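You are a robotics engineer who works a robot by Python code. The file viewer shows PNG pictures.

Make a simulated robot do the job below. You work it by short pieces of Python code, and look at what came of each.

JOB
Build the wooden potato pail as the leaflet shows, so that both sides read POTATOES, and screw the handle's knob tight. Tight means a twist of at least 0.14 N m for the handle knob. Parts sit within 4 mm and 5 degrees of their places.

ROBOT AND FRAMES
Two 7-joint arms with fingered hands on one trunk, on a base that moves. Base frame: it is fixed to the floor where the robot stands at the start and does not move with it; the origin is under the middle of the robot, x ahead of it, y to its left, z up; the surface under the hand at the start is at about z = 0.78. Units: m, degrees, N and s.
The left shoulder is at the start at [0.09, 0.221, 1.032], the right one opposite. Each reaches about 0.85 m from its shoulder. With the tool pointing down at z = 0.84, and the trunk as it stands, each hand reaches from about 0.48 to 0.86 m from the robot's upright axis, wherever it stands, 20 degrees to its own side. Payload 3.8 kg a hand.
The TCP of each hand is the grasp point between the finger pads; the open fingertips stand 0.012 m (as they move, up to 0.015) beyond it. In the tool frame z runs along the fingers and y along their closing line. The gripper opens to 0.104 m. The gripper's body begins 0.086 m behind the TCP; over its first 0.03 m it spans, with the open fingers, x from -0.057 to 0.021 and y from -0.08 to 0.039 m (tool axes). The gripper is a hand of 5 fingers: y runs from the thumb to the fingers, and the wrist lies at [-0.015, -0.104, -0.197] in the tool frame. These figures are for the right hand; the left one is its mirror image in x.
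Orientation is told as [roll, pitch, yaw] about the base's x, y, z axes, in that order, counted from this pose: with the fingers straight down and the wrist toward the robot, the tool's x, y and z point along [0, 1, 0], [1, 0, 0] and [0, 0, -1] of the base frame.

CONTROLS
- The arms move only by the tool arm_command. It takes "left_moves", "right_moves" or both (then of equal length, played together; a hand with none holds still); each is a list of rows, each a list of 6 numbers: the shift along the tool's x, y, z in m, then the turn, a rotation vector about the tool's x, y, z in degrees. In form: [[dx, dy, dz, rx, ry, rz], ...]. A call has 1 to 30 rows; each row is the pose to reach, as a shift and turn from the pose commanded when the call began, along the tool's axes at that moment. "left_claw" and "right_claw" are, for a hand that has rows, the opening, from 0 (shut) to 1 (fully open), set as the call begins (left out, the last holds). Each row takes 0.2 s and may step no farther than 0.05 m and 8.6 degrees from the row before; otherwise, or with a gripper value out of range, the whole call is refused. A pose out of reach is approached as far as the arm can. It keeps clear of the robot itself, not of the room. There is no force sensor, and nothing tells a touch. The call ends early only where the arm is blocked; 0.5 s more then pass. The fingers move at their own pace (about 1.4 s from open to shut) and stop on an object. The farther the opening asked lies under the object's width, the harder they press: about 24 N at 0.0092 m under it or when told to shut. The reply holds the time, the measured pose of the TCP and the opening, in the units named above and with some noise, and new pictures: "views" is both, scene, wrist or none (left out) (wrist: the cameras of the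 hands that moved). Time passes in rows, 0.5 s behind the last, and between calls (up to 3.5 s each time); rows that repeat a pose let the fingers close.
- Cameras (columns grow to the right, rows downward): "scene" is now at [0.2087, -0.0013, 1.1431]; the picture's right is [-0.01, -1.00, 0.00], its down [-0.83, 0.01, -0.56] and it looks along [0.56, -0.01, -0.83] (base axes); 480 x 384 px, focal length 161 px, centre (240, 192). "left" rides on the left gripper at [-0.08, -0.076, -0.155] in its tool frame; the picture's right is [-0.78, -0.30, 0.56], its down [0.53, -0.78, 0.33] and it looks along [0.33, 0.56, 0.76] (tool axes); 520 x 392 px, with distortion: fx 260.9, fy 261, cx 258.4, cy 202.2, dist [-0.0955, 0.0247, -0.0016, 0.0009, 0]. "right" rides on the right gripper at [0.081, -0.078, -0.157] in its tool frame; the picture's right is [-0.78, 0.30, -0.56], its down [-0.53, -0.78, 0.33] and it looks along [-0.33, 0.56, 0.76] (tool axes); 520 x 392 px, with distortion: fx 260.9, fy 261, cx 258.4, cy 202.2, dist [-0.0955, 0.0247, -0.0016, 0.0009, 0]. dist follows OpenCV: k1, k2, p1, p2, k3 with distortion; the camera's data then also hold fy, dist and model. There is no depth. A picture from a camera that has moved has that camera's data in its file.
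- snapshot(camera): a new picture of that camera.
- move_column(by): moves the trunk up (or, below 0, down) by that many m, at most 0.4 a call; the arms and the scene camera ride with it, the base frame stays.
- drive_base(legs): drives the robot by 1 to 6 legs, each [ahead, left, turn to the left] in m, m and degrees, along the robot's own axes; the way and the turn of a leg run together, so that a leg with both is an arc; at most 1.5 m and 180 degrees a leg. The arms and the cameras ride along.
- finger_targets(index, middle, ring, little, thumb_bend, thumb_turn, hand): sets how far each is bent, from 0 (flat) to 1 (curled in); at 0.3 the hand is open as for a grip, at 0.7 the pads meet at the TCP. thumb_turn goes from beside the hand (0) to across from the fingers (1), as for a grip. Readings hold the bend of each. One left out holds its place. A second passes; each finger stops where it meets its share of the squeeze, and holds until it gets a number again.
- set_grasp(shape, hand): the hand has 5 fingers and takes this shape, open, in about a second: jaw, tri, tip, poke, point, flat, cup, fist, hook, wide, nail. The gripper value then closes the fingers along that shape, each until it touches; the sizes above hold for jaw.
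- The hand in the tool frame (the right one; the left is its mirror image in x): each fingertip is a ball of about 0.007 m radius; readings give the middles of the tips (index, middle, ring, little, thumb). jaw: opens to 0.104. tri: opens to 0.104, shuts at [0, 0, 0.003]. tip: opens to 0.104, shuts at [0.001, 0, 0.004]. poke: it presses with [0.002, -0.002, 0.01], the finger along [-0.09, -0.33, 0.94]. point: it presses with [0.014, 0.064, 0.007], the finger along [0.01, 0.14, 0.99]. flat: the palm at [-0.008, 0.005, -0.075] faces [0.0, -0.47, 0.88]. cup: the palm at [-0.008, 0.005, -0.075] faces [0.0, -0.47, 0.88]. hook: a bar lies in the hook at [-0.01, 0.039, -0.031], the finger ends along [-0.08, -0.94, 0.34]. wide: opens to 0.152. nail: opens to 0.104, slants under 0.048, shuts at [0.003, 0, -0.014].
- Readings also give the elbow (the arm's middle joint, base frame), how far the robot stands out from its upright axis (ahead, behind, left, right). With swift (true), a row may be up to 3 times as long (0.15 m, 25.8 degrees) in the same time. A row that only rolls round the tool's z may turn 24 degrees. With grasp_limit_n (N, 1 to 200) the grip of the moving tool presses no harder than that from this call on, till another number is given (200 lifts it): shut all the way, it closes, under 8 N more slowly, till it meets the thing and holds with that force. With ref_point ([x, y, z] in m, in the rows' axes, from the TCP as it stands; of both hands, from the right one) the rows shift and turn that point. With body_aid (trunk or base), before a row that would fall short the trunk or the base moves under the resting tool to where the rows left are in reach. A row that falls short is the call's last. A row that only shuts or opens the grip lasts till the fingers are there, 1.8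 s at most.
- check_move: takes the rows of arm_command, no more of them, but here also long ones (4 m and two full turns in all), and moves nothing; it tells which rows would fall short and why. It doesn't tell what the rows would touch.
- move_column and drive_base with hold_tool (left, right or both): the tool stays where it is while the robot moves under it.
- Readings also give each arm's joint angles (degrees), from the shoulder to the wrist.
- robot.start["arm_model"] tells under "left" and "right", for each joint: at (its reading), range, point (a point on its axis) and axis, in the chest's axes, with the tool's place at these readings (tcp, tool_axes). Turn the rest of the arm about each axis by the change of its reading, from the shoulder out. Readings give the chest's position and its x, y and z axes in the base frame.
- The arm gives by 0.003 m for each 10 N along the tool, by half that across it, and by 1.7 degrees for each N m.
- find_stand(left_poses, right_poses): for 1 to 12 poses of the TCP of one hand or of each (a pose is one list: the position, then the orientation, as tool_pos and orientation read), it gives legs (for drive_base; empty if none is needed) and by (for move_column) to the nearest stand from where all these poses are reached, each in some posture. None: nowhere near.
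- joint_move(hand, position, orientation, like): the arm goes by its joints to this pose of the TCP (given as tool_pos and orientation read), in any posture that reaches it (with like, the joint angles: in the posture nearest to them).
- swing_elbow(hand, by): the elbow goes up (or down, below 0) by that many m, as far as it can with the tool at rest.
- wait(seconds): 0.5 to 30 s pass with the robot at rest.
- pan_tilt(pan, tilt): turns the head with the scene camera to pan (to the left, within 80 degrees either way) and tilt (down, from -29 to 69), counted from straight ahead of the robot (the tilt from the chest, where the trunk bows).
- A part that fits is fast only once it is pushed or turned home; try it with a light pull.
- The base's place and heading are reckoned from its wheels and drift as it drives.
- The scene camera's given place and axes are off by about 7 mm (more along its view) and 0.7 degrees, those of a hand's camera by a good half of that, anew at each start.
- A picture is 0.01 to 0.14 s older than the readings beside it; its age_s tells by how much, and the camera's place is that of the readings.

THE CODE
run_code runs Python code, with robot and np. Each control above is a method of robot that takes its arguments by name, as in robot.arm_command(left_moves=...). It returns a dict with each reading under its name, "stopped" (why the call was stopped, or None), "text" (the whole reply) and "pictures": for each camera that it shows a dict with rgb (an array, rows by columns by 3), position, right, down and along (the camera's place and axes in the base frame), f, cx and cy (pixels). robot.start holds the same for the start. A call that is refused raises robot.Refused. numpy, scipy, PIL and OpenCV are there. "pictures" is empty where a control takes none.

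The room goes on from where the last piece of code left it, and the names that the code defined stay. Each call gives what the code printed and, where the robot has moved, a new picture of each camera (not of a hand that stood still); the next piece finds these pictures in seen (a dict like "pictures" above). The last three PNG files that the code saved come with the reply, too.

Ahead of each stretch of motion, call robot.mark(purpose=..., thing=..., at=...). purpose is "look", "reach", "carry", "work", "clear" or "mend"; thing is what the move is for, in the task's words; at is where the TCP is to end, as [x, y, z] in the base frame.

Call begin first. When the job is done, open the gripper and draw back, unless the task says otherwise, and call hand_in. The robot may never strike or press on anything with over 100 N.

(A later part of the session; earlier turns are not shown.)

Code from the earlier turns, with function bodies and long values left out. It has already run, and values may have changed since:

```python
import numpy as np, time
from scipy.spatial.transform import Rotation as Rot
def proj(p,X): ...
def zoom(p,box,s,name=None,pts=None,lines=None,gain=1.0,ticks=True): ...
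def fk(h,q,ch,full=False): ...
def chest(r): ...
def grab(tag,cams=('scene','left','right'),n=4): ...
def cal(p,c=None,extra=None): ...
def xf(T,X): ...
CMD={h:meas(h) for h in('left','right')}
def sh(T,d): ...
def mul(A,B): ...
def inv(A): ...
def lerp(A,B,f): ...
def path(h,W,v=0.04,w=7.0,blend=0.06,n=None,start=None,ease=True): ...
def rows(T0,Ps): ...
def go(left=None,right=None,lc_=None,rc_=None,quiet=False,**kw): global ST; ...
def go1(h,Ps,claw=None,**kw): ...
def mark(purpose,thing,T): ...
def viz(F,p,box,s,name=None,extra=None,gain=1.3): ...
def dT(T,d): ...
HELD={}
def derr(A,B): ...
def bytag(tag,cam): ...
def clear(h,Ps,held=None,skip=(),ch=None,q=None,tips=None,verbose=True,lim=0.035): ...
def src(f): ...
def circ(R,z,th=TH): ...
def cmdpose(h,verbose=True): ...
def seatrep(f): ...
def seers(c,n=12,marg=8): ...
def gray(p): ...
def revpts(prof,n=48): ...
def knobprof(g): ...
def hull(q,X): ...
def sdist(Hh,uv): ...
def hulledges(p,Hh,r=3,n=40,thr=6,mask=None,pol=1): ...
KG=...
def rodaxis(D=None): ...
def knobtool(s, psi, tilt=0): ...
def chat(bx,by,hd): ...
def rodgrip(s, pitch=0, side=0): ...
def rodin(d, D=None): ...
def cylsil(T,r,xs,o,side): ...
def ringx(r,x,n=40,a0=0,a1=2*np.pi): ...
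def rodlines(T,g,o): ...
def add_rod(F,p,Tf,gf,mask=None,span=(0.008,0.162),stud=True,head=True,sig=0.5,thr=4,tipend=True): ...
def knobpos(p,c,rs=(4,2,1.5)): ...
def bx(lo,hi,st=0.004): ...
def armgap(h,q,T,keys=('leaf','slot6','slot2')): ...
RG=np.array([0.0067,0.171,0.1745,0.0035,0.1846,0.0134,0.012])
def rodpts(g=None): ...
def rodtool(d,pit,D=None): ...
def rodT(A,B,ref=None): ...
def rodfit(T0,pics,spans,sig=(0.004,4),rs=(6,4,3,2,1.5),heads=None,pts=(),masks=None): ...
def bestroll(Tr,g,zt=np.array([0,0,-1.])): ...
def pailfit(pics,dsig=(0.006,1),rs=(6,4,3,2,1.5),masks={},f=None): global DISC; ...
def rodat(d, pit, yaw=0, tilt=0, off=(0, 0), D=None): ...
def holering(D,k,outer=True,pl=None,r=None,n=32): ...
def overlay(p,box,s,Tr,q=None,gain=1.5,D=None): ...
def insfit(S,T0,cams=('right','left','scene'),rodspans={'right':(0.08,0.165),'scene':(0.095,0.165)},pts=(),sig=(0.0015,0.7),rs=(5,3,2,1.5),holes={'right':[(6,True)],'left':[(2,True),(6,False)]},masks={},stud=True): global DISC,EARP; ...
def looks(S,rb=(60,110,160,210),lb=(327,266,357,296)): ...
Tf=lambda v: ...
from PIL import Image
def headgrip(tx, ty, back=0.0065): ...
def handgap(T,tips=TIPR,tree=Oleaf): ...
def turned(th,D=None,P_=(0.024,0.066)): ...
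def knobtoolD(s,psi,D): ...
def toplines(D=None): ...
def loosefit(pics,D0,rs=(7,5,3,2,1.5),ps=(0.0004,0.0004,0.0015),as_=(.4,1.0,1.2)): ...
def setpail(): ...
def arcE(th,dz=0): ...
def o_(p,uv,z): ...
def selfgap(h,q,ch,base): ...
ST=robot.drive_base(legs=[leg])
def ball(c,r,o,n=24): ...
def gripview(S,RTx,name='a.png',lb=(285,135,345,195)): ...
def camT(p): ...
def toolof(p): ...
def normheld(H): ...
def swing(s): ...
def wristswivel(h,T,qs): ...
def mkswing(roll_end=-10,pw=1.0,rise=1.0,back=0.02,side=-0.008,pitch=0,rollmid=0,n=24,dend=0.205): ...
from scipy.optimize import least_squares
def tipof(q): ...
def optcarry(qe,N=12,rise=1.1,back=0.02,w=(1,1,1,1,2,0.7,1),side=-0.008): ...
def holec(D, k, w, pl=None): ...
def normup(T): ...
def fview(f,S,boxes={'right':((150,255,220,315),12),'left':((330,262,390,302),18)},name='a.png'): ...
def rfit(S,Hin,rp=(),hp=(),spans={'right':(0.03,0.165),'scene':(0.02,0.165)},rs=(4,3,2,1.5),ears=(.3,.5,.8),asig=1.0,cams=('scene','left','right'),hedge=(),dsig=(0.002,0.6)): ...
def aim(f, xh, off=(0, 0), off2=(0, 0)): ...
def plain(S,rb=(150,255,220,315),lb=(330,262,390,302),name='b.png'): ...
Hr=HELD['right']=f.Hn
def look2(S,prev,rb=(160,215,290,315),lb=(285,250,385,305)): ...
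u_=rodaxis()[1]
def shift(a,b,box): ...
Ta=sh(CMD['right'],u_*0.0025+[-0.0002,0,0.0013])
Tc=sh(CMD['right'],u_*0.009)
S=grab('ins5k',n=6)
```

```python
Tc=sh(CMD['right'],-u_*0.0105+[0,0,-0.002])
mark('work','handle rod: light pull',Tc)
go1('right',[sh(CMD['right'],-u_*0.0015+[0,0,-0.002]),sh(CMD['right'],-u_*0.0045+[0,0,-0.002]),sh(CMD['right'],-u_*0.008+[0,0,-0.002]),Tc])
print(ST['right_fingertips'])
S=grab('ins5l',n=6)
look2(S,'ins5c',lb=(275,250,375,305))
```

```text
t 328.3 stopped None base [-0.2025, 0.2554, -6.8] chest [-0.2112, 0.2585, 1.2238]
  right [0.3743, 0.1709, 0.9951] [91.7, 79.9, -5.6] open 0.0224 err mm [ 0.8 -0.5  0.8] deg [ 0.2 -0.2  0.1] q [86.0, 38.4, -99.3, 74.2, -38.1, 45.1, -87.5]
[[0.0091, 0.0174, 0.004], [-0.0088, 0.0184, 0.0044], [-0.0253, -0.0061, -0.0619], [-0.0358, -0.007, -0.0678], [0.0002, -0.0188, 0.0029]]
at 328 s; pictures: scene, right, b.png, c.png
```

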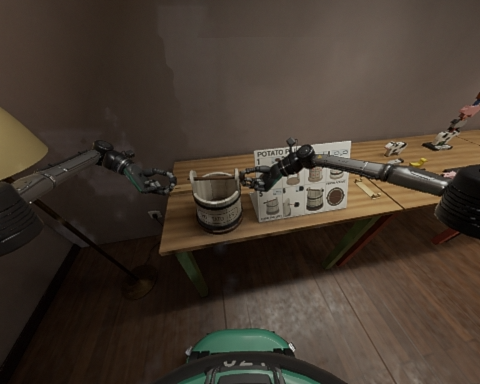

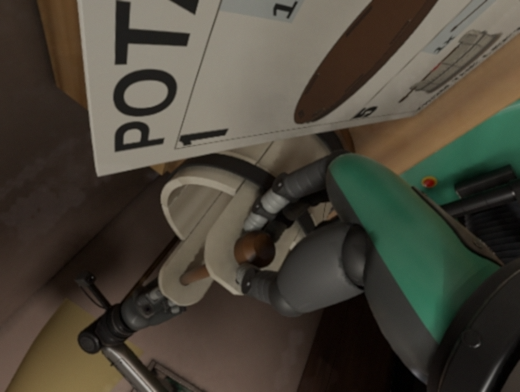

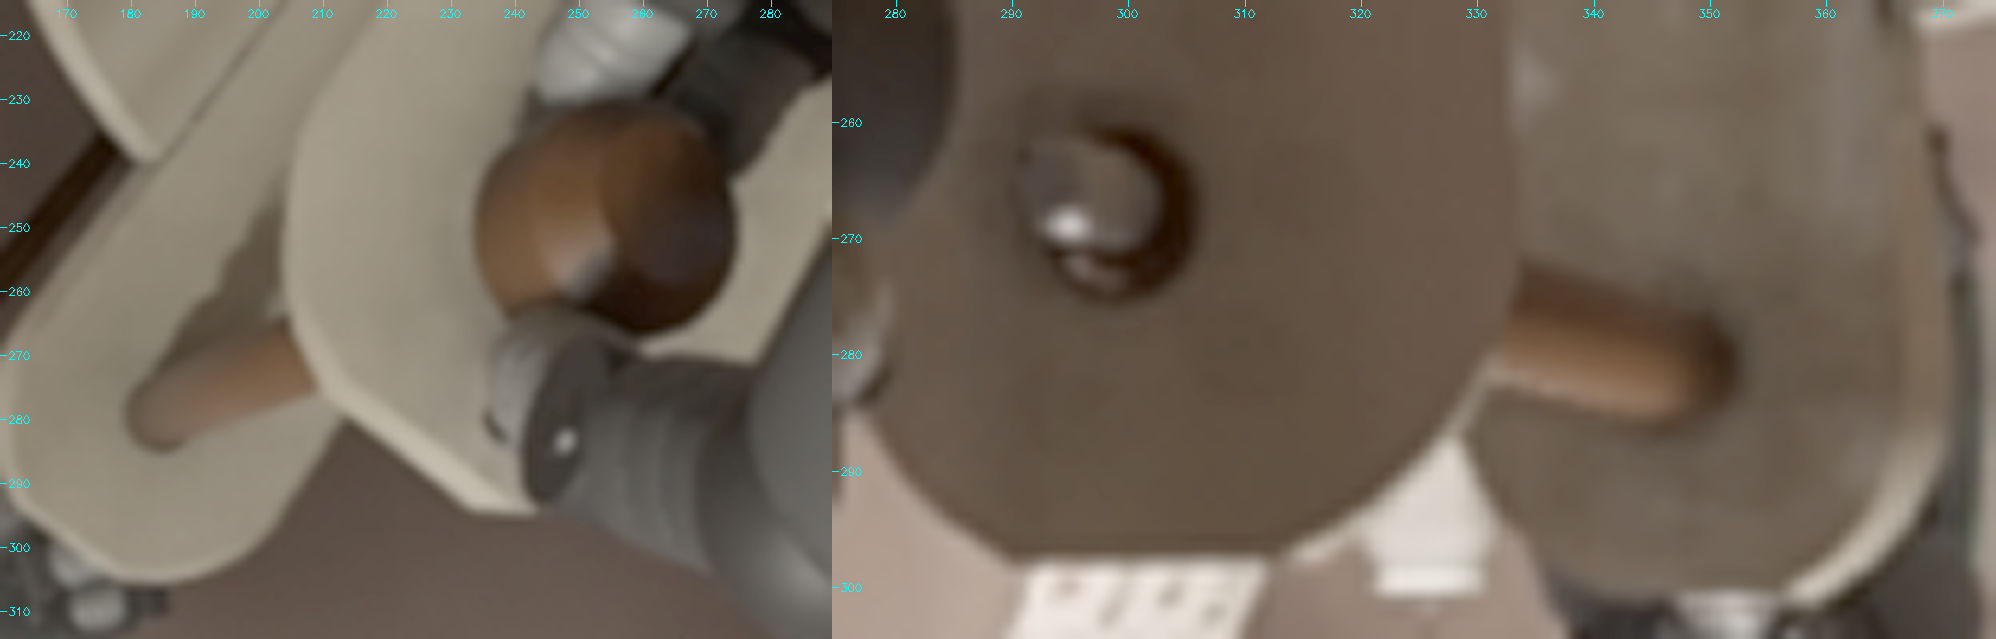

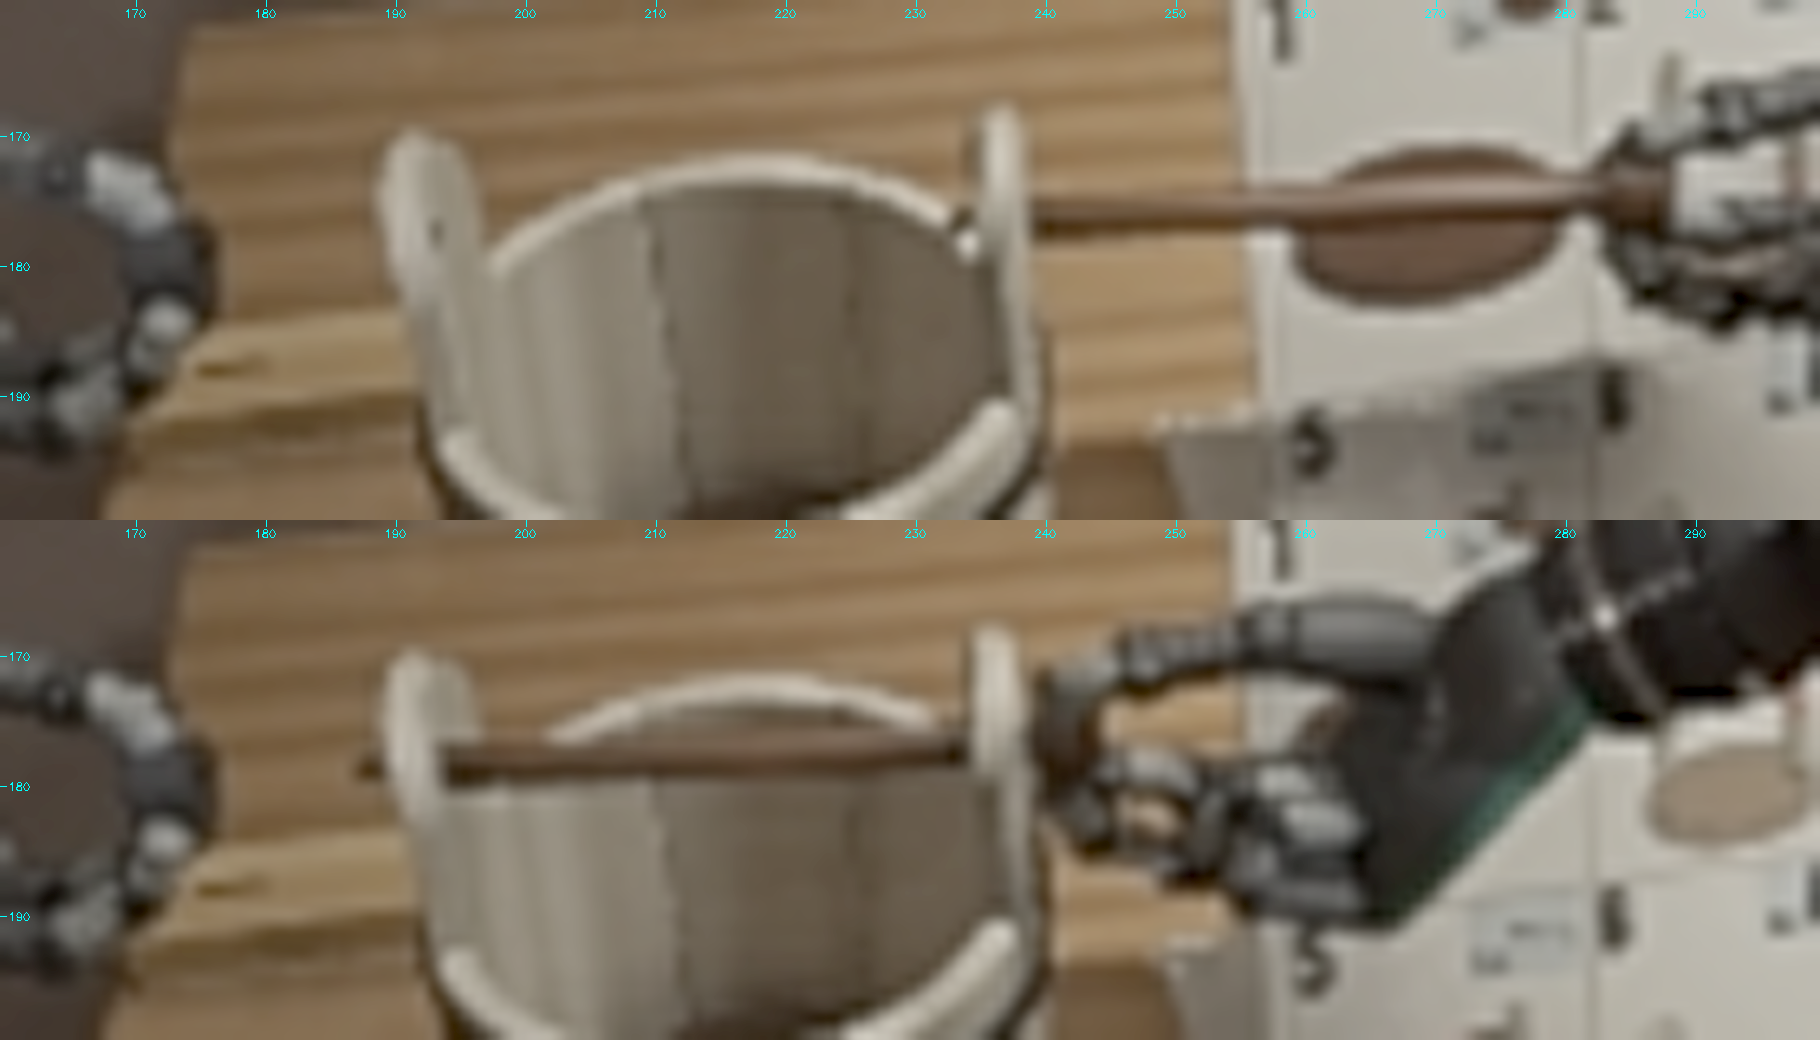

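```python
Hloose=dT(Hr,np.r_[0.000,0,0,0,0,0])
f=rfit(S,Hloose,asig=0.8,ears=(.6,1.5,1.5),rs=(5,4,3,2,1.5),rp=[('left',RG[4],(293.7,265.3),0.6),('scene',RG[4],(186.9,178.7),0.5),('scene',0.0,(239.2,176.3),0.5)],hp=[('left',6,1,(347.0,280.8),0.5),('right',2,1,(184.7,279.2),0.5),('left',2,0,(299.3,267.8),0.4)],spans={'right':(0.10,0.15),'scene':(0.04,0.15),'left':(0.04,0.075)},dsig=(0.003,0.8))
fview(f,S,boxes={'right':((165,225,285,305),8),'left':((283,255,367,305),12)},name='b.png')
print({k:np.round(f.H[k],4) for k in f.H},f.Hn[0])
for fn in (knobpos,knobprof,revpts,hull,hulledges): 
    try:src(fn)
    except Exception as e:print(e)
print(KG,HELD['left'])
Image.fromarray(np.hstack([zoom(bytag(t,'left'),(235,215,305,285),9,gain=2.0) for t in('preIns','stand5','ins5l')])).save('a.png')
Image.fromarray(np.hstack([zoom(bytag('stand5','right'),(262,88,312,138),18,gain=2.2),zoom(bytag('earturn2','right'),(262,82,312,132),18,gain=2.2)])).save('c.png')
```

```text
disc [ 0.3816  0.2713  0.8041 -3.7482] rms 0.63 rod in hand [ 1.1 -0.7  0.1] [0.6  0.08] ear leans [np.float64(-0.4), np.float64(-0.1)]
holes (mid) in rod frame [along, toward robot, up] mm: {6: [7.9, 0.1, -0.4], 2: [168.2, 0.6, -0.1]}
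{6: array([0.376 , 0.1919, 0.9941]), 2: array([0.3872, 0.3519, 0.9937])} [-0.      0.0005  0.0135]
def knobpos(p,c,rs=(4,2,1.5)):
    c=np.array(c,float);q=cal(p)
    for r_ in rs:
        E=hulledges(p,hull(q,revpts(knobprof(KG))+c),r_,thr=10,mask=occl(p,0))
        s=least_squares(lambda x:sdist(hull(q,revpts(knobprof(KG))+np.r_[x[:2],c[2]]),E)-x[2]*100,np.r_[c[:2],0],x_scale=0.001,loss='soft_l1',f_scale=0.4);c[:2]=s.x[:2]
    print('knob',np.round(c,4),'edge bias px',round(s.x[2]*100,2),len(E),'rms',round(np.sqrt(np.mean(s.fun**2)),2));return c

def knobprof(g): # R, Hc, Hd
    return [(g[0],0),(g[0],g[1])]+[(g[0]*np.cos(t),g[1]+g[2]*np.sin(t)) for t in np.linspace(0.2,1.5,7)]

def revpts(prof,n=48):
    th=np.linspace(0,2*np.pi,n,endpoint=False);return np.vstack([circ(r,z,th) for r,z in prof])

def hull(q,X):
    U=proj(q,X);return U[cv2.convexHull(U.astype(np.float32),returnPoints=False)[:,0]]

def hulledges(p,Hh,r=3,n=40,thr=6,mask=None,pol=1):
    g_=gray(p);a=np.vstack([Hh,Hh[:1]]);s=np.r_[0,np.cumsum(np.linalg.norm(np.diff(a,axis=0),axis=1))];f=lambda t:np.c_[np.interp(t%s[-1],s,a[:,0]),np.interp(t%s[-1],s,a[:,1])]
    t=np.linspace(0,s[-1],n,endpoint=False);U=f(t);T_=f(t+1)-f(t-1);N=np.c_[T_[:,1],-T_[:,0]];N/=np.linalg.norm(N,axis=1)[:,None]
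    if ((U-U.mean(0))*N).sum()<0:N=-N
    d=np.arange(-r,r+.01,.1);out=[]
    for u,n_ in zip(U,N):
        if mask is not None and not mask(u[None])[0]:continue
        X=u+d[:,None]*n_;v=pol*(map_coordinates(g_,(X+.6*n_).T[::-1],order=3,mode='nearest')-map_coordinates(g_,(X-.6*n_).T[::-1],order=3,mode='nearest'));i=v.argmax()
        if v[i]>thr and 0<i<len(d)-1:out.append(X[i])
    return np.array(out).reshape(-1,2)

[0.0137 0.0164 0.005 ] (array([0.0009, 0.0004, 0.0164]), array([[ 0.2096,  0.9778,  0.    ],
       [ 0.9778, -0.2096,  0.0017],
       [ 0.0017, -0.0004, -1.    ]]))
at 328 s; pictures: b.png, a.png, c.png
```

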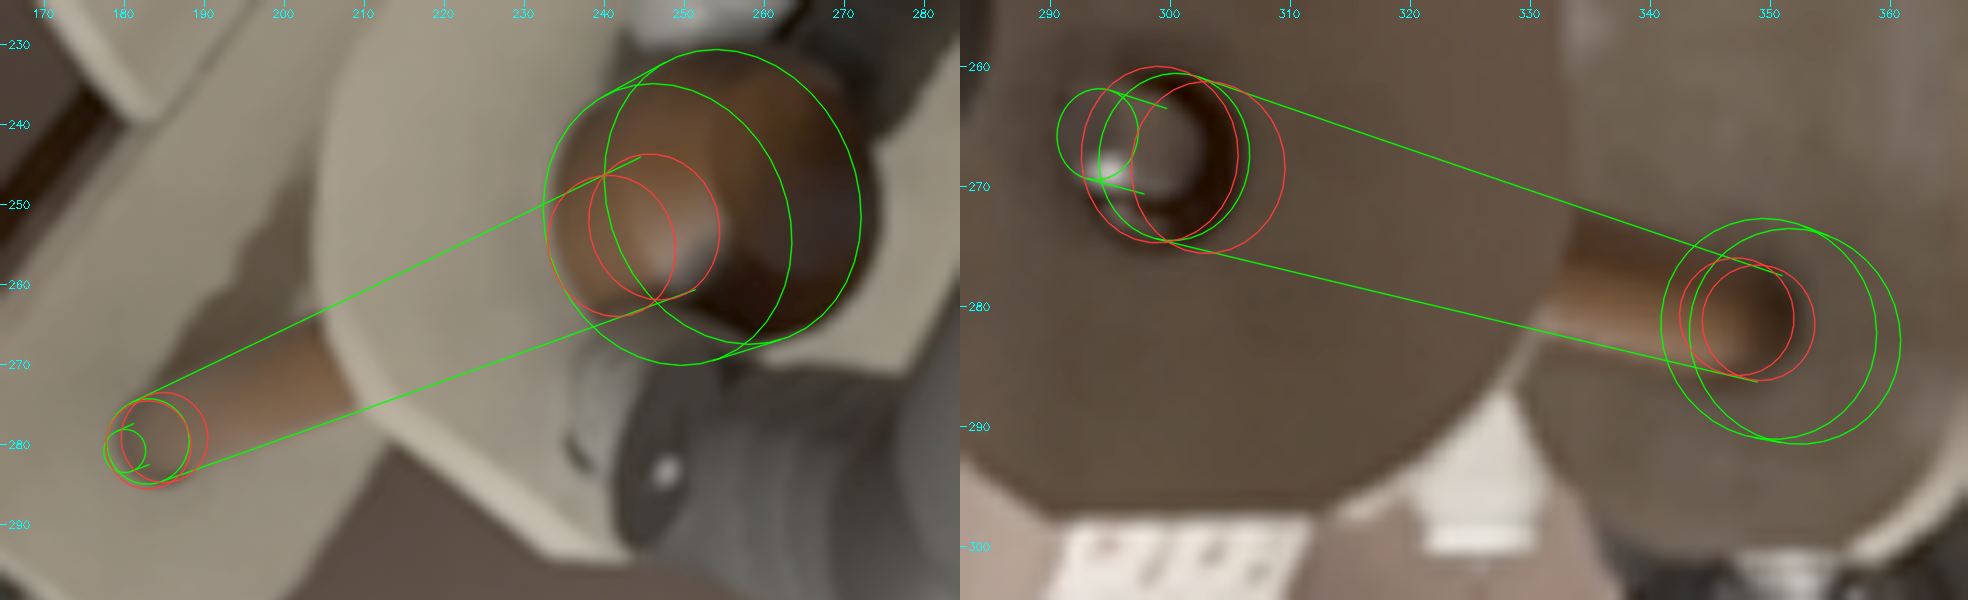

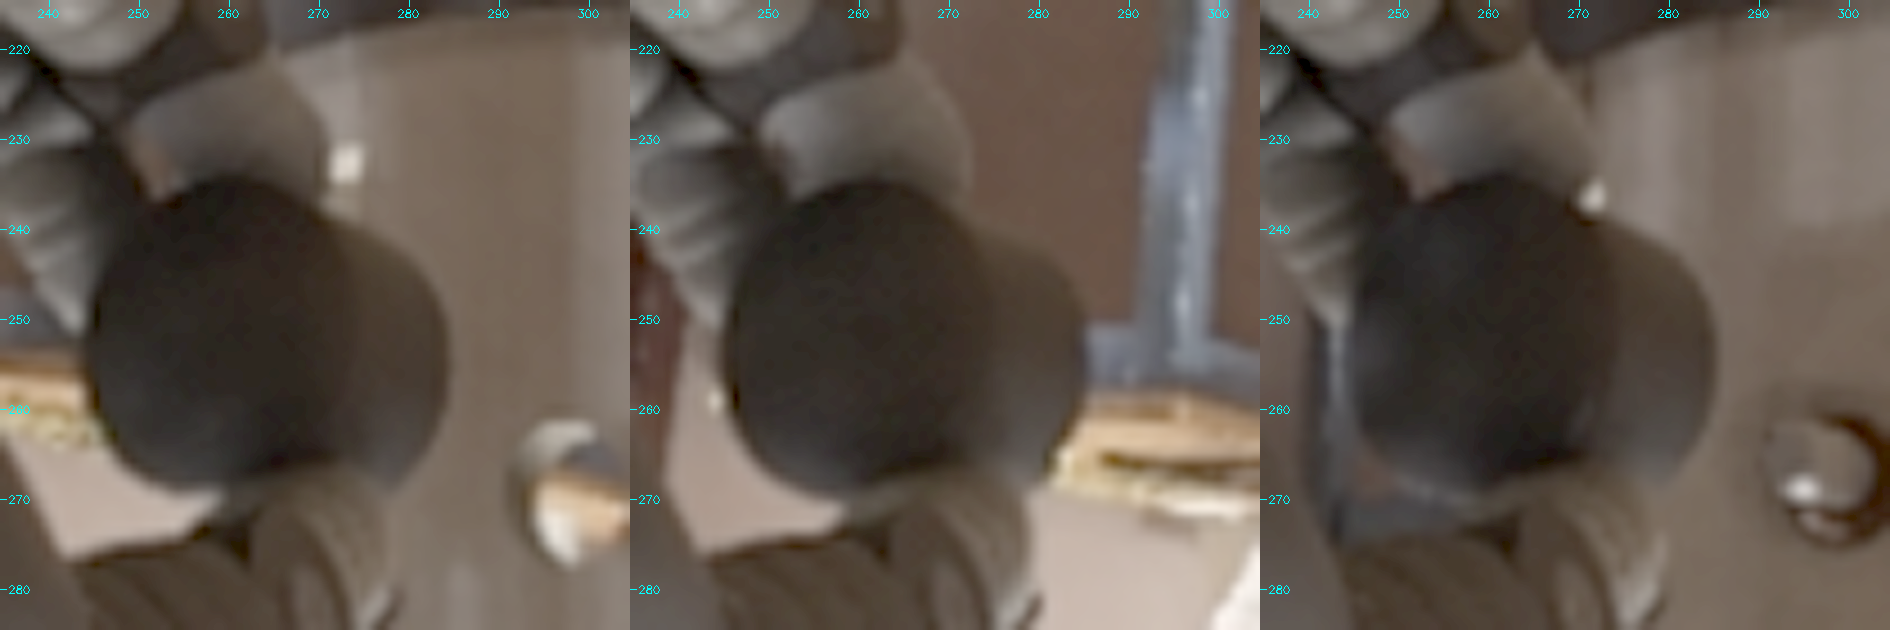

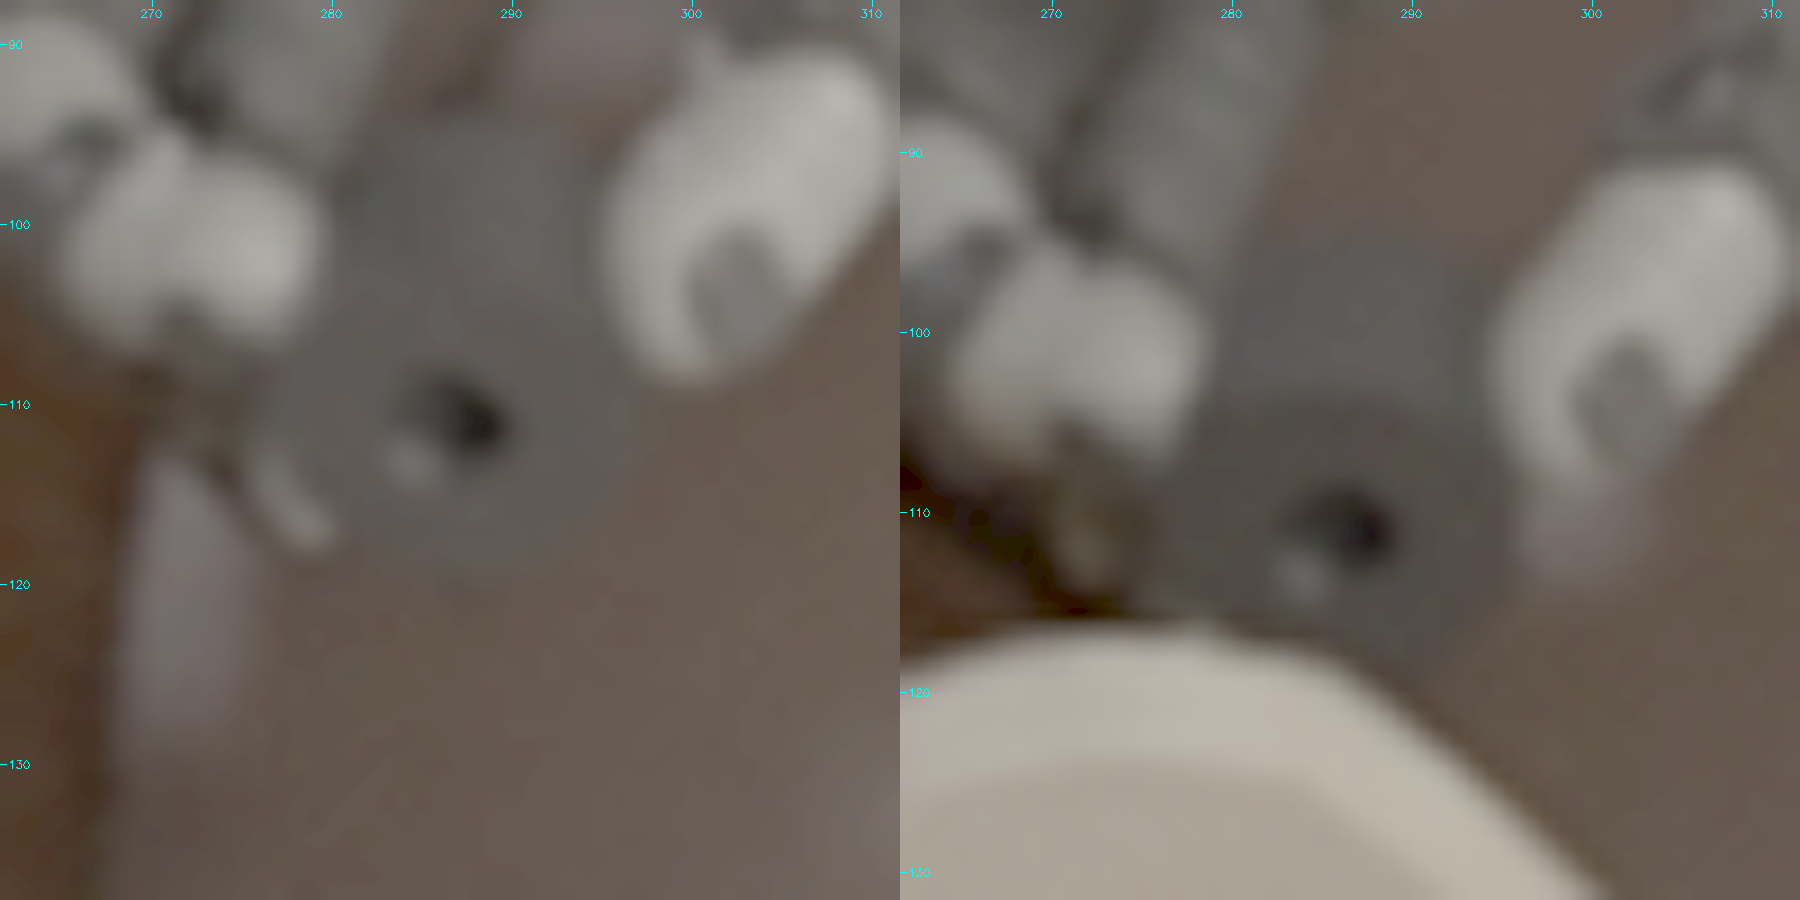

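```python
KPTS=revpts(knobprof(KG))
def knobinhand(p,H0,sig=(0.0008,0.0008,0.0008,1.5),rs=(3,2,1.5),name=None,box=(235,215,305,285)):
    q=cal(p);Tt=toolof(p);x=np.zeros(6);s_=np.r_[sig[:3],np.radians([sig[3]]*2),1]
    def Hx(x):return (H0[0]+x[:3],Rot.from_rotvec([x[3],x[4],0]).as_matrix()@H0[1])
    for r_ in rs:
        E=hulledges(p,hull(q,xf(mul(Tt,Hx(x)),KPTS)),r_,n=60,thr=3)
        E=E[~((E[:,0]>256)&(E[:,0]<278)&(E[:,1]>263))]
        s=least_squares(lambda x:np.r_[(sdist(hull(q,xf(mul(Tt,Hx(x)),KPTS)),E)-x[5]*0.3)/0.5,x/s_],x,x_scale=s_,loss='soft_l1');x=s.x
    H=Hx(x);print('knob in hand',np.round(H[0]*1e3,1),'axis',np.round(-H[1][:,2],3),len(E))
    if name:zoom(q,box,12,name=name,gain=2,lines=[np.vstack([hull(q,xf(mul(Tt,H),KPTS))]*2)],pts=E)
    return H
HK=knobinhand(S['left'],HELD['left'],name='a.png')
pr=bytag('stand5','right');pl_=bytag('stand5','left')
print('hole predicted',proj(cal(pr),xf(mul(toolof(pl_),HK),[0,0,0])),'seen (286.3,111.8)')
Image.fromarray(zoom(cal(pr),(262,88,312,138),18,gain=2.2,lines=[xf(mul(toolof(pl_),HK),circ(r,z,np.linspace(0,6.29,30))) for r,z in((KG[0],0),(KG[0],KG[1]),(0.004,0))]+[(ball(t,0.007,cal(pr)['position']),1) for t in xf(toolof(pl_),np.array(pl_['st']['left_fingertips']))[[0,1,4]]])).save('b.png')
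# stud in the left tool frame, by the fitted left camera
def lefttool(f,S):
    p=S['left'];M0=mul(inv(camT(cal(p))),toolof(p));return mul(camT(f.cam(p)),M0)
TL=lefttool(f,S);print('stud tip in left tool',xf(inv(TL),xf(f.T,[RG[4],0,0]))*1e3,'rod dir',TL[1].T@f.T[1][:,0])
print(ST['left_joint angles'],[l for l in ST['text'].split('\n') if 'allow' in l])
```

```text
knob in hand [ 0.4  0.8 16.2] axis [ 0.016 -0.047  0.999] 43
hole predicted [287.051  109.5772] seen (286.3,111.8)
stud tip in left tool [ 0.3004 -2.0142 57.1717] rod dir [ 0.0062  0.0067 -1.    ]
[81.2, 38.6, -90.1, 34.3, 143.9, -97.5, 96.3] ["right joints allow a turn about the tool's z of: [50.0, -70.0]"]
at 328 s; pictures: a.png, b.png
```

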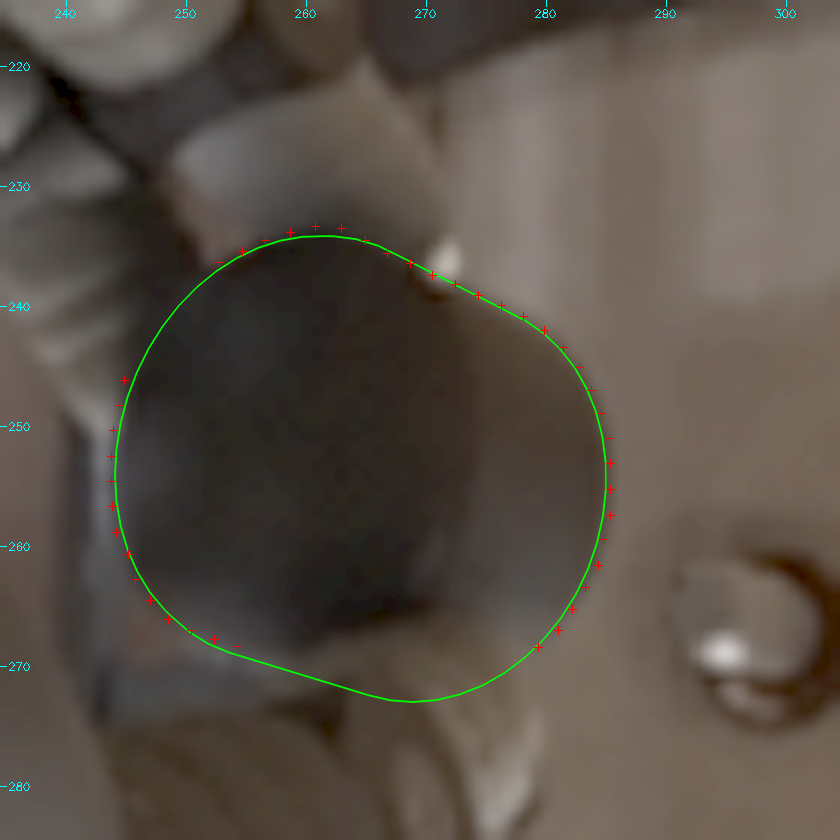

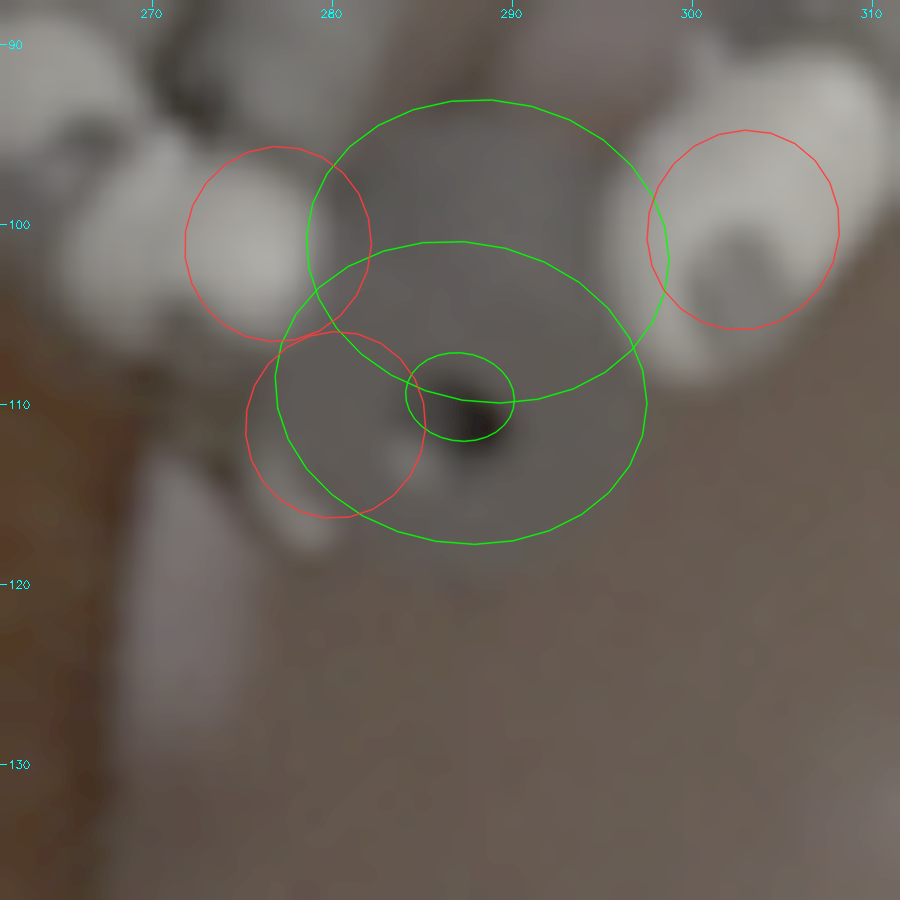

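```python
DISC=f.v['disc'].copy();setpail();Hr=HELD['right']=f.Hn
HKm=(np.array([0.0005,0.0007,0.0162]),Rot.from_rotvec([0.02,0.007,0]).as_matrix()@np.diag([1,-1,-1.]));print(-HKm[1][:,2])
HELD['left']=HKm
CMD['left']=cmdpose('left')
def knobgoal(f,S,gap,dpsi=0,H=None):
    # left command that puts the knob's base on the rod's axis, gap beyond the stud's tip
    H=H or HELD['left'];TL=lefttool(f,S);K=mul(TL,H);a=f.T[1][:,0];tip=xf(f.T,[RG[4],0,0])
    r=np.cross(K[1][:,2],a);Rn=Rot.from_rotvec(-a*np.radians(dpsi)).as_matrix()@Rot.from_rotvec(r).as_matrix()@K[1]
    return mul(mul((tip+a*gap,Rn),inv(K)),CMD['left'])
Tk=knobgoal(f,S,0.003);print(derr(Tk,CMD['left']))
Ps=[knobgoal(f,S,-0.008*min(1,p/100),p) for p in range(0,181,10)]
print(robot.check_move(left_moves=rows(CMD['left'],Ps))['text'])
_,tr=clear('left',Ps,lim=0.05);print([np.round(t[0]).astype(int).tolist() for t in tr[::3]])
from scipy.signal import lfilter
Q=np.array([t[0] for t in tr[:16]]);chL=chest(ST)
for spd in(8,12,16,24):
    n=150/spd*0.2;t=np.arange(0,n+1,0.005);s=np.clip(t/n,0,1)*15
    knots=np.arange(0,15.01+spd/10,spd/10).clip(0,15);from scipy.interpolate import CubicSpline
    cs=CubicSpline(np.arange(16),Q);Qt=cs(s)
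    out=[]
    for tau in(0.06,0.12):
        a=0.005/(tau+0.005);Y=Qt-Qt[0]
        for _ in range(2):Y=lfilter([a],[1,a-1],Y,axis=0)
        X=np.array([xf(mul(fk('left',q,chL),HKm),[0,0,0]) for q in (Y+Qt[0])[::10]]);X=xf(inv(f.T),X);X0=xf(inv(f.T),xf(mul(Ps[0],HKm),[0,0,0]))
        out.append(round(np.abs(X[:,1:]-X0[1:]).max()*1e3,1))
    print(spd,out)
```

```text
[ 0.007  -0.02    0.9998]
left commanded - believed (array([ 0.4, -0. ,  0. ]), array([-0.01, -0.  ,  0.01])) measured - commanded (array([-0.2, -0.3, -0.9]), array([-0.05,  0.31, -0.1 ]))
(array([ -2. , -38. ,   2.7]), array([ 0.99, -0.07,  0.41]))
every row is in reach
left fingertips at the last pose, as now bent (base frame): [[0.388, 0.374, 1.01], [0.403, 0.373, 1.002], [0.415, 0.44, 0.976], [0.427, 0.443, 0.971], [0.383, 0.375, 0.976]]
left 19 rows; ik err 0.01 q end [  58.   15.    6.    4.  126. -106.  -89.] | slot2-thb 7@18, hoopN-thb 29@18, slot3-thb 31@16, slot1-f1 33@10
[[81, 40, -87, 44, 141, -91, 103], [71, 54, -76, 70, 132, -66, 88], [56, 61, -63, 83, 131, -44, 63], [33, 55, -40, 85, 138, -34, 24], [21, 34, -14, 76, 136, -47, -14], [29, 18, 1, 56, 133, -72, -48], [58, 15, 6, 4, 126, -106, -89]]
8 [np.float64(2.5), np.float64(2.5)]
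12 [np.float64(2.5), np.float64(3.0)]
16 [np.float64(2.5), np.float64(5.2)]
24 [np.float64(3.0), np.float64(11.4)]
at 328 s; pictures: scene
```

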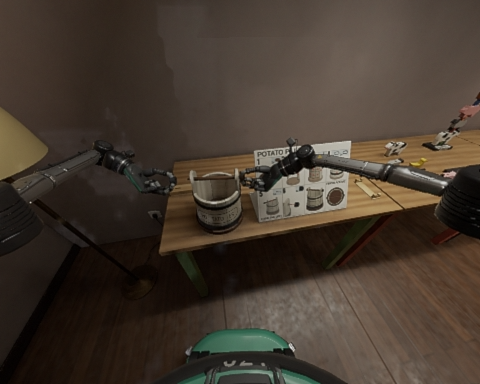

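```python
Tr1=sh(CMD['right'],u_*0.003+[-0.0003,0,0.0005])
Tl1=sh(Tk,u_*0.012)
mark('carry','handle knob',Tk)
PL=path('left',[Tl1],n=4)
go(left=PL,right=[CMD['right'],CMD['right'],lerp(CMD['right'],Tr1,.5),Tr1],rc_=0.27,grasp_limit_n=200)
go(left=path('left',[Tk],n=3),right=[Tr1]*3,rc_=0.11)
print(ST['right_fingertips'],ST['left_fingertips'])
S=grab('kn0',n=6)
look2(S,'ins5l',lb=(235,215,375,310))
```

```text
t 329.7 stopped None base [-0.2025, 0.2553, -6.8] chest [-0.2113, 0.2586, 1.2238]
  left [0.3911, 0.4008, 0.9958] [87.0, 67.9, 173.0] open 0.0216 err mm [-0.3  1.6  0.3] deg [ 0.1  0.1 -0.1] q [81.7, 40.8, -89.6, 42.9, 142.7, -92.1, 101.0]
  right [0.3732, 0.1741, 0.9947] [91.9, 79.7, -5.6] open 0.0255 err mm [-0.2 -0.3 -0.1] deg [ 0.2 -0.4 -0. ] q [86.0, 38.2, -99.4, 74.2, -38.2, 44.9, -87.4]
t 330.8 stopped None base [-0.2025, 0.2554, -6.8] chest [-0.2113, 0.2584, 1.2238]
  left [0.3912, 0.3862, 0.9951] [87.0, 68.0, 173.0] open 0.0216 err mm [ 0.6 -1.  -0.4] deg [ 0.1 -0.  -0.1] q [81.5, 40.4, -89.2, 44.3, 142.5, -90.7, 102.2]
  right [0.3734, 0.174, 0.995] [91.9, 79.7, -5.5] open 0.0189 err mm [ 0.  -0.4  0.2] deg [ 0.2 -0.4  0.1] q [86.0, 38.2, -99.4, 74.2, -38.2, 44.9, -87.4]
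[[0.0094, 0.0161, 0.0034], [-0.0091, 0.017, 0.0037], [-0.0255, -0.0075, -0.0603], [-0.0358, -0.0072, -0.0666], [-0.0001, -0.018, 0.003]] [[-0.0077, 0.0177, 0.0033], [0.0088, 0.0152, 0.0031], [0.0248, -0.0046, -0.0668], [0.0364, -0.0056, -0.0702], [0.0006, -0.0171, 0.0014]]
at 331 s; pictures: scene, right, left, b.png, c.png
```

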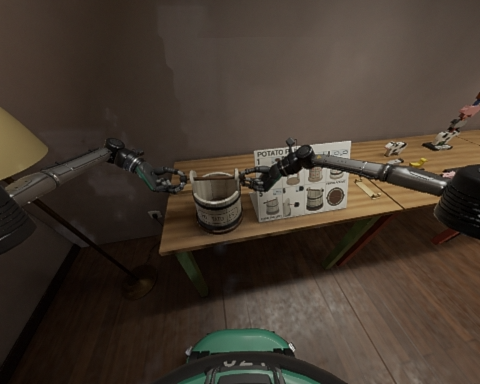

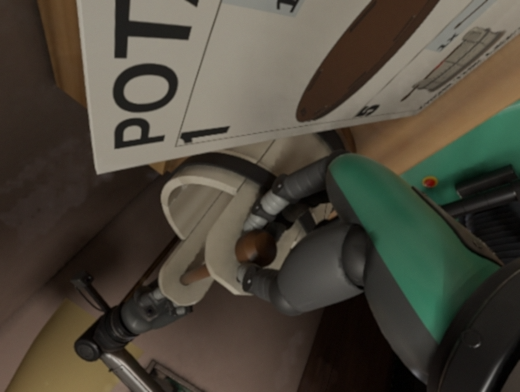

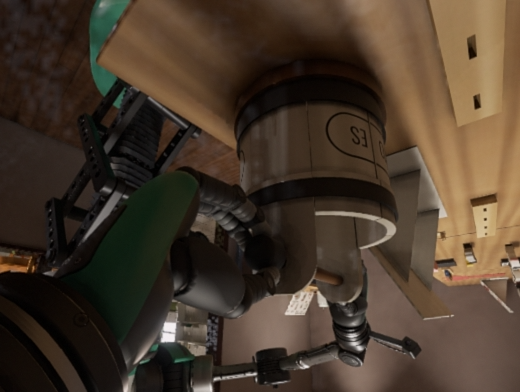

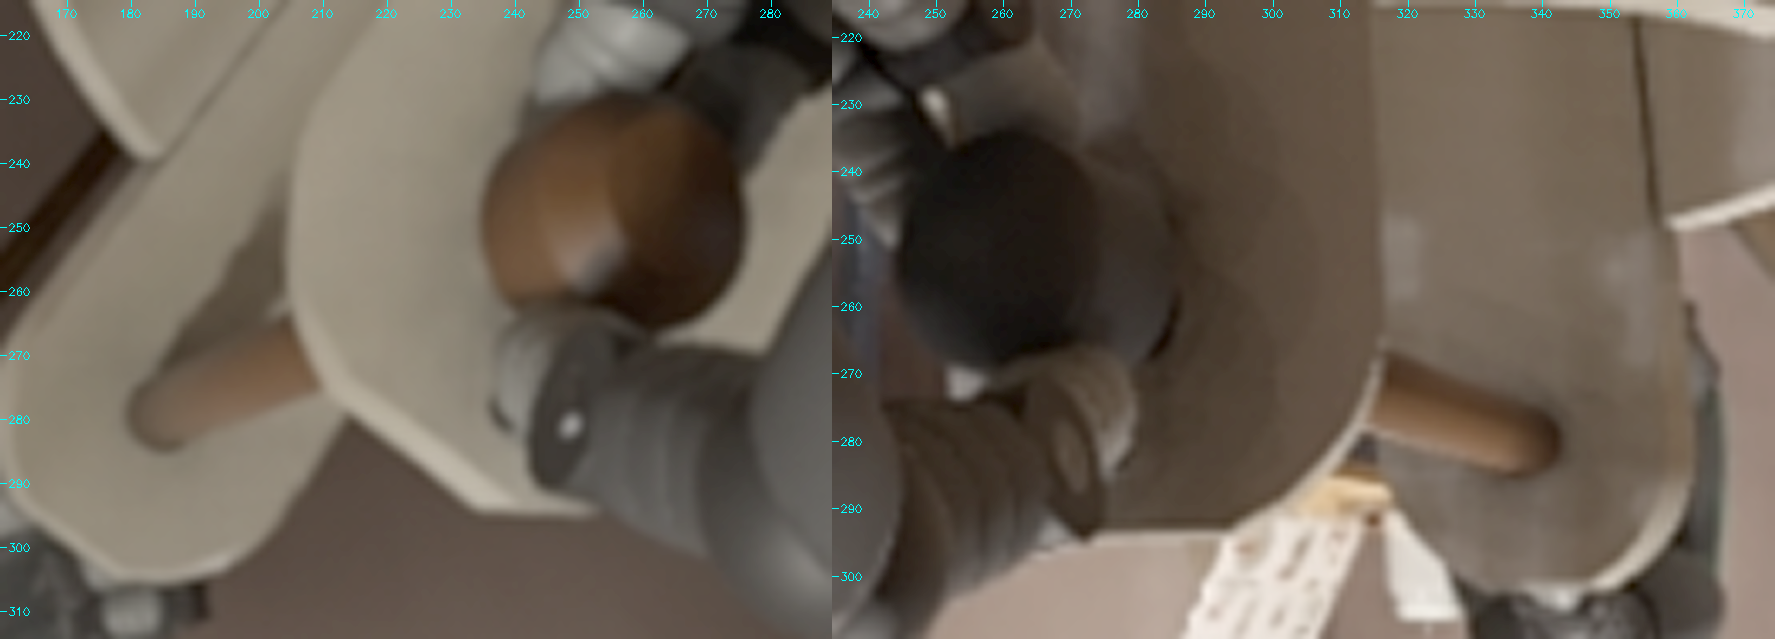

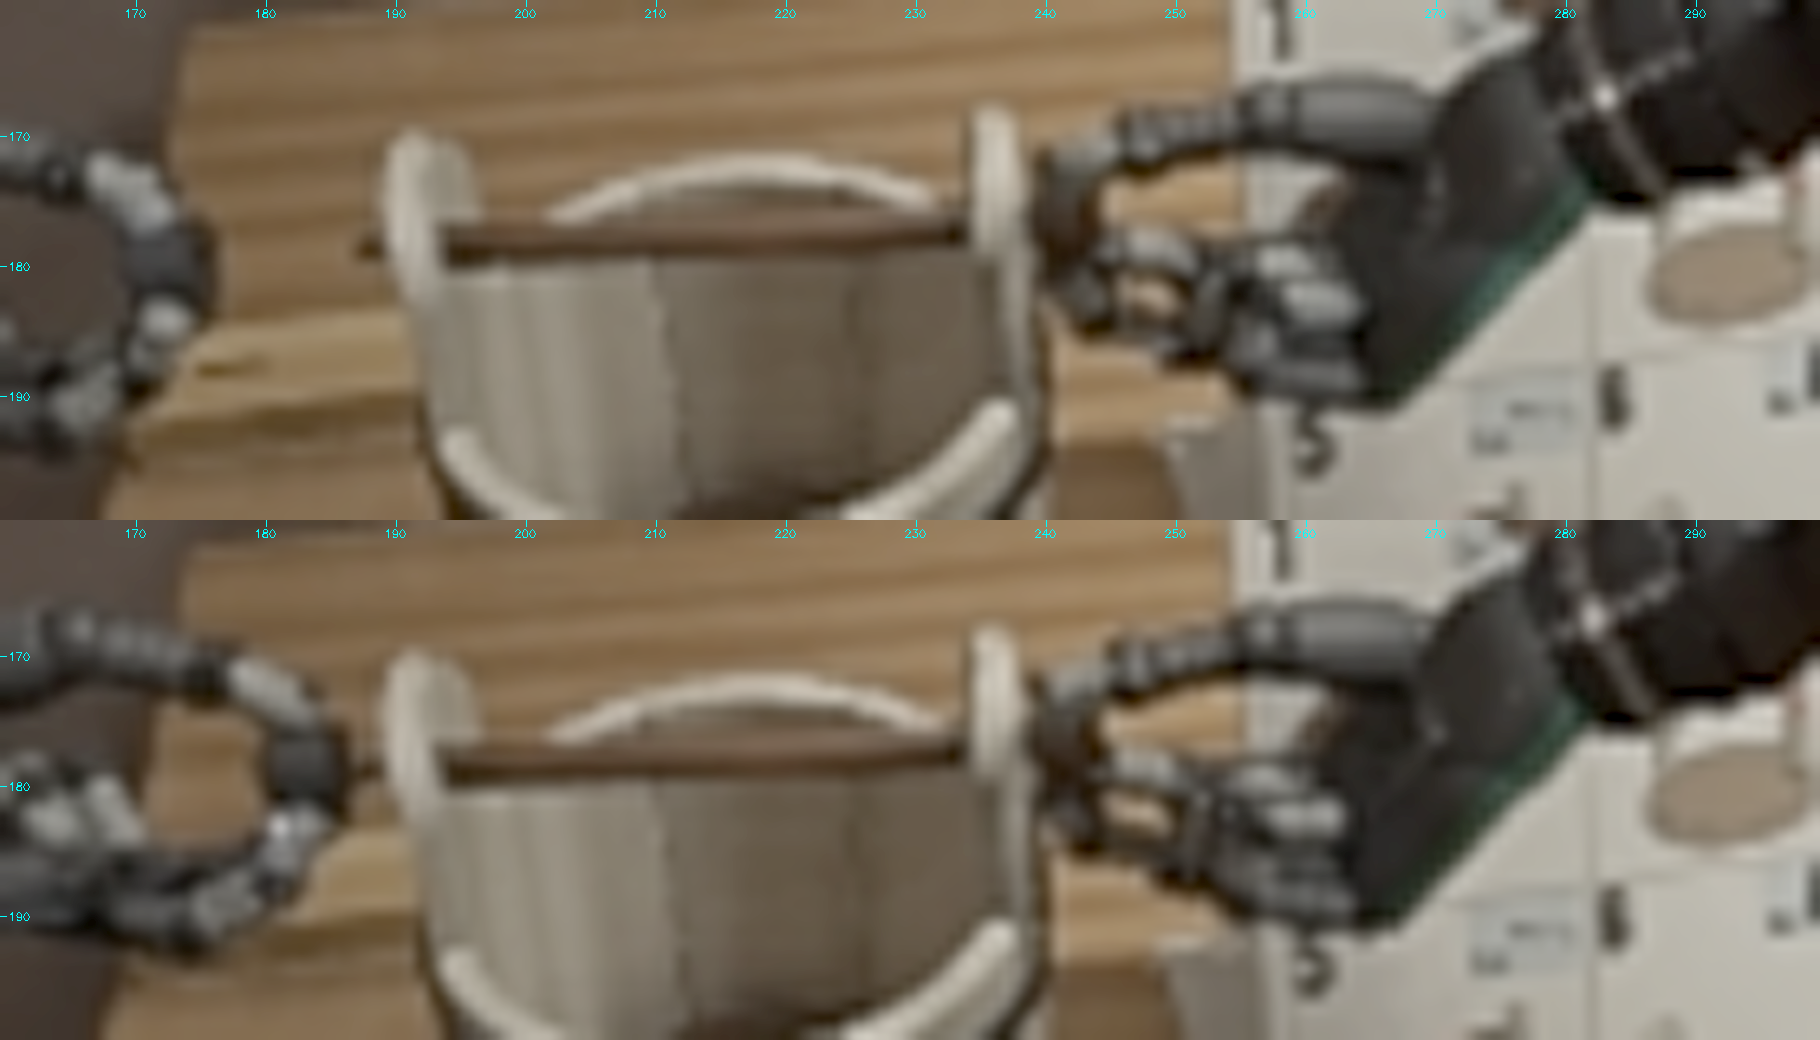

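```python
f_l=f
def kreport(f,S,H=None):
    H=H or HELD['left'];TL=lefttool(f,S);K=mul(TL,H);Tn=normup(f.T)
    print('knob base in rod frame [along, toward robot, up]',np.round(xf(inv(Tn),K[0])*1e3,1),'axis',np.round(np.degrees((Tn[1].T@K[1][:,2])[1:]),1),'| hole2',np.round(xf(inv(Tn),f.H[2])*1e3,1),'| TCP',np.round(xf(inv(Tn),TL[0])*1e3,1))
    return K
def kview(f,S,K,lb=(235,215,365,310),sb=(165,160,245,200),name='a.png'):
    ims=[]
    for c,b in(('left',lb),('scene',sb)):
        q=f.cam(S[c]);ims.append(zoom(q,b,560/(b[3]-b[1]),gain=1.7,lines=rodlines(f.T,RG,q['position'])+[(holering(f.v['disc'],k,o,f.v['pl%d'%k]),1) for k in(2,6) for o in(True,False)]+[(np.vstack([hull(q,xf(K,KPTS))]*2),2)])[:559])
    Image.fromarray(np.hstack(ims)[:,:2000]).save(name)
f=rfit(S,dT(Hr,np.r_[-0.0015,0,0,0,0,0]),asig=0.5,ears=(.5,0.8,1.0),rs=(4,3,2,1.5),rp=[('scene',RG[4],(186.7,178.7),0.7)],hp=[('left',6,1,(337.6,279.9),0.5),('right',2,1,(184.9,279.2),0.5)],spans={'right':(0.10,0.15),'scene':(0.04,0.15),'left':(0.03,0.09)},dsig=(0.0015,0.5))
K=kreport(f,S);kview(f,S,K)
Image.fromarray(viz(f,S['left'],(230,170,410,320),7)).save('b.png')
print({k:np.round(v*1e3,1) for k,v in f.v.items() if k.startswith('pic')})
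```

```text
disc [ 0.3821  0.2713  0.8034 -3.7818] rms 0.67 rod in hand [ 0.4 -0.6  0. ] [-0.39  0.02] ear leans [np.float64(-0.5), np.float64(0.1)]
holes (mid) in rod frame [along, toward robot, up] mm: {6: [7.2, 0.8, -0.3], 2: [168.1, 0.3, -1.6]}
knob base in rod frame [along, toward robot, up] [186.6   0.7  -1.4] axis [-0.1 -0.1] | hole2 [168.1   0.3  -1.6] | TCP [202.8  -0.1  -0.6]
{'pic_kn0_scene': array([ 0.1, -0.8, -0.3,  3.4, -0.2,  0.4]), 'pic_kn0_left': array([-0.2,  0.1, -0.1,  0.8, -0.5, -1.2]), 'pic_kn0_right': array([0.3, 0.3, 0. , 0.3, 0.5, 0.2])}
at 331 s; pictures: a.png, b.png
```

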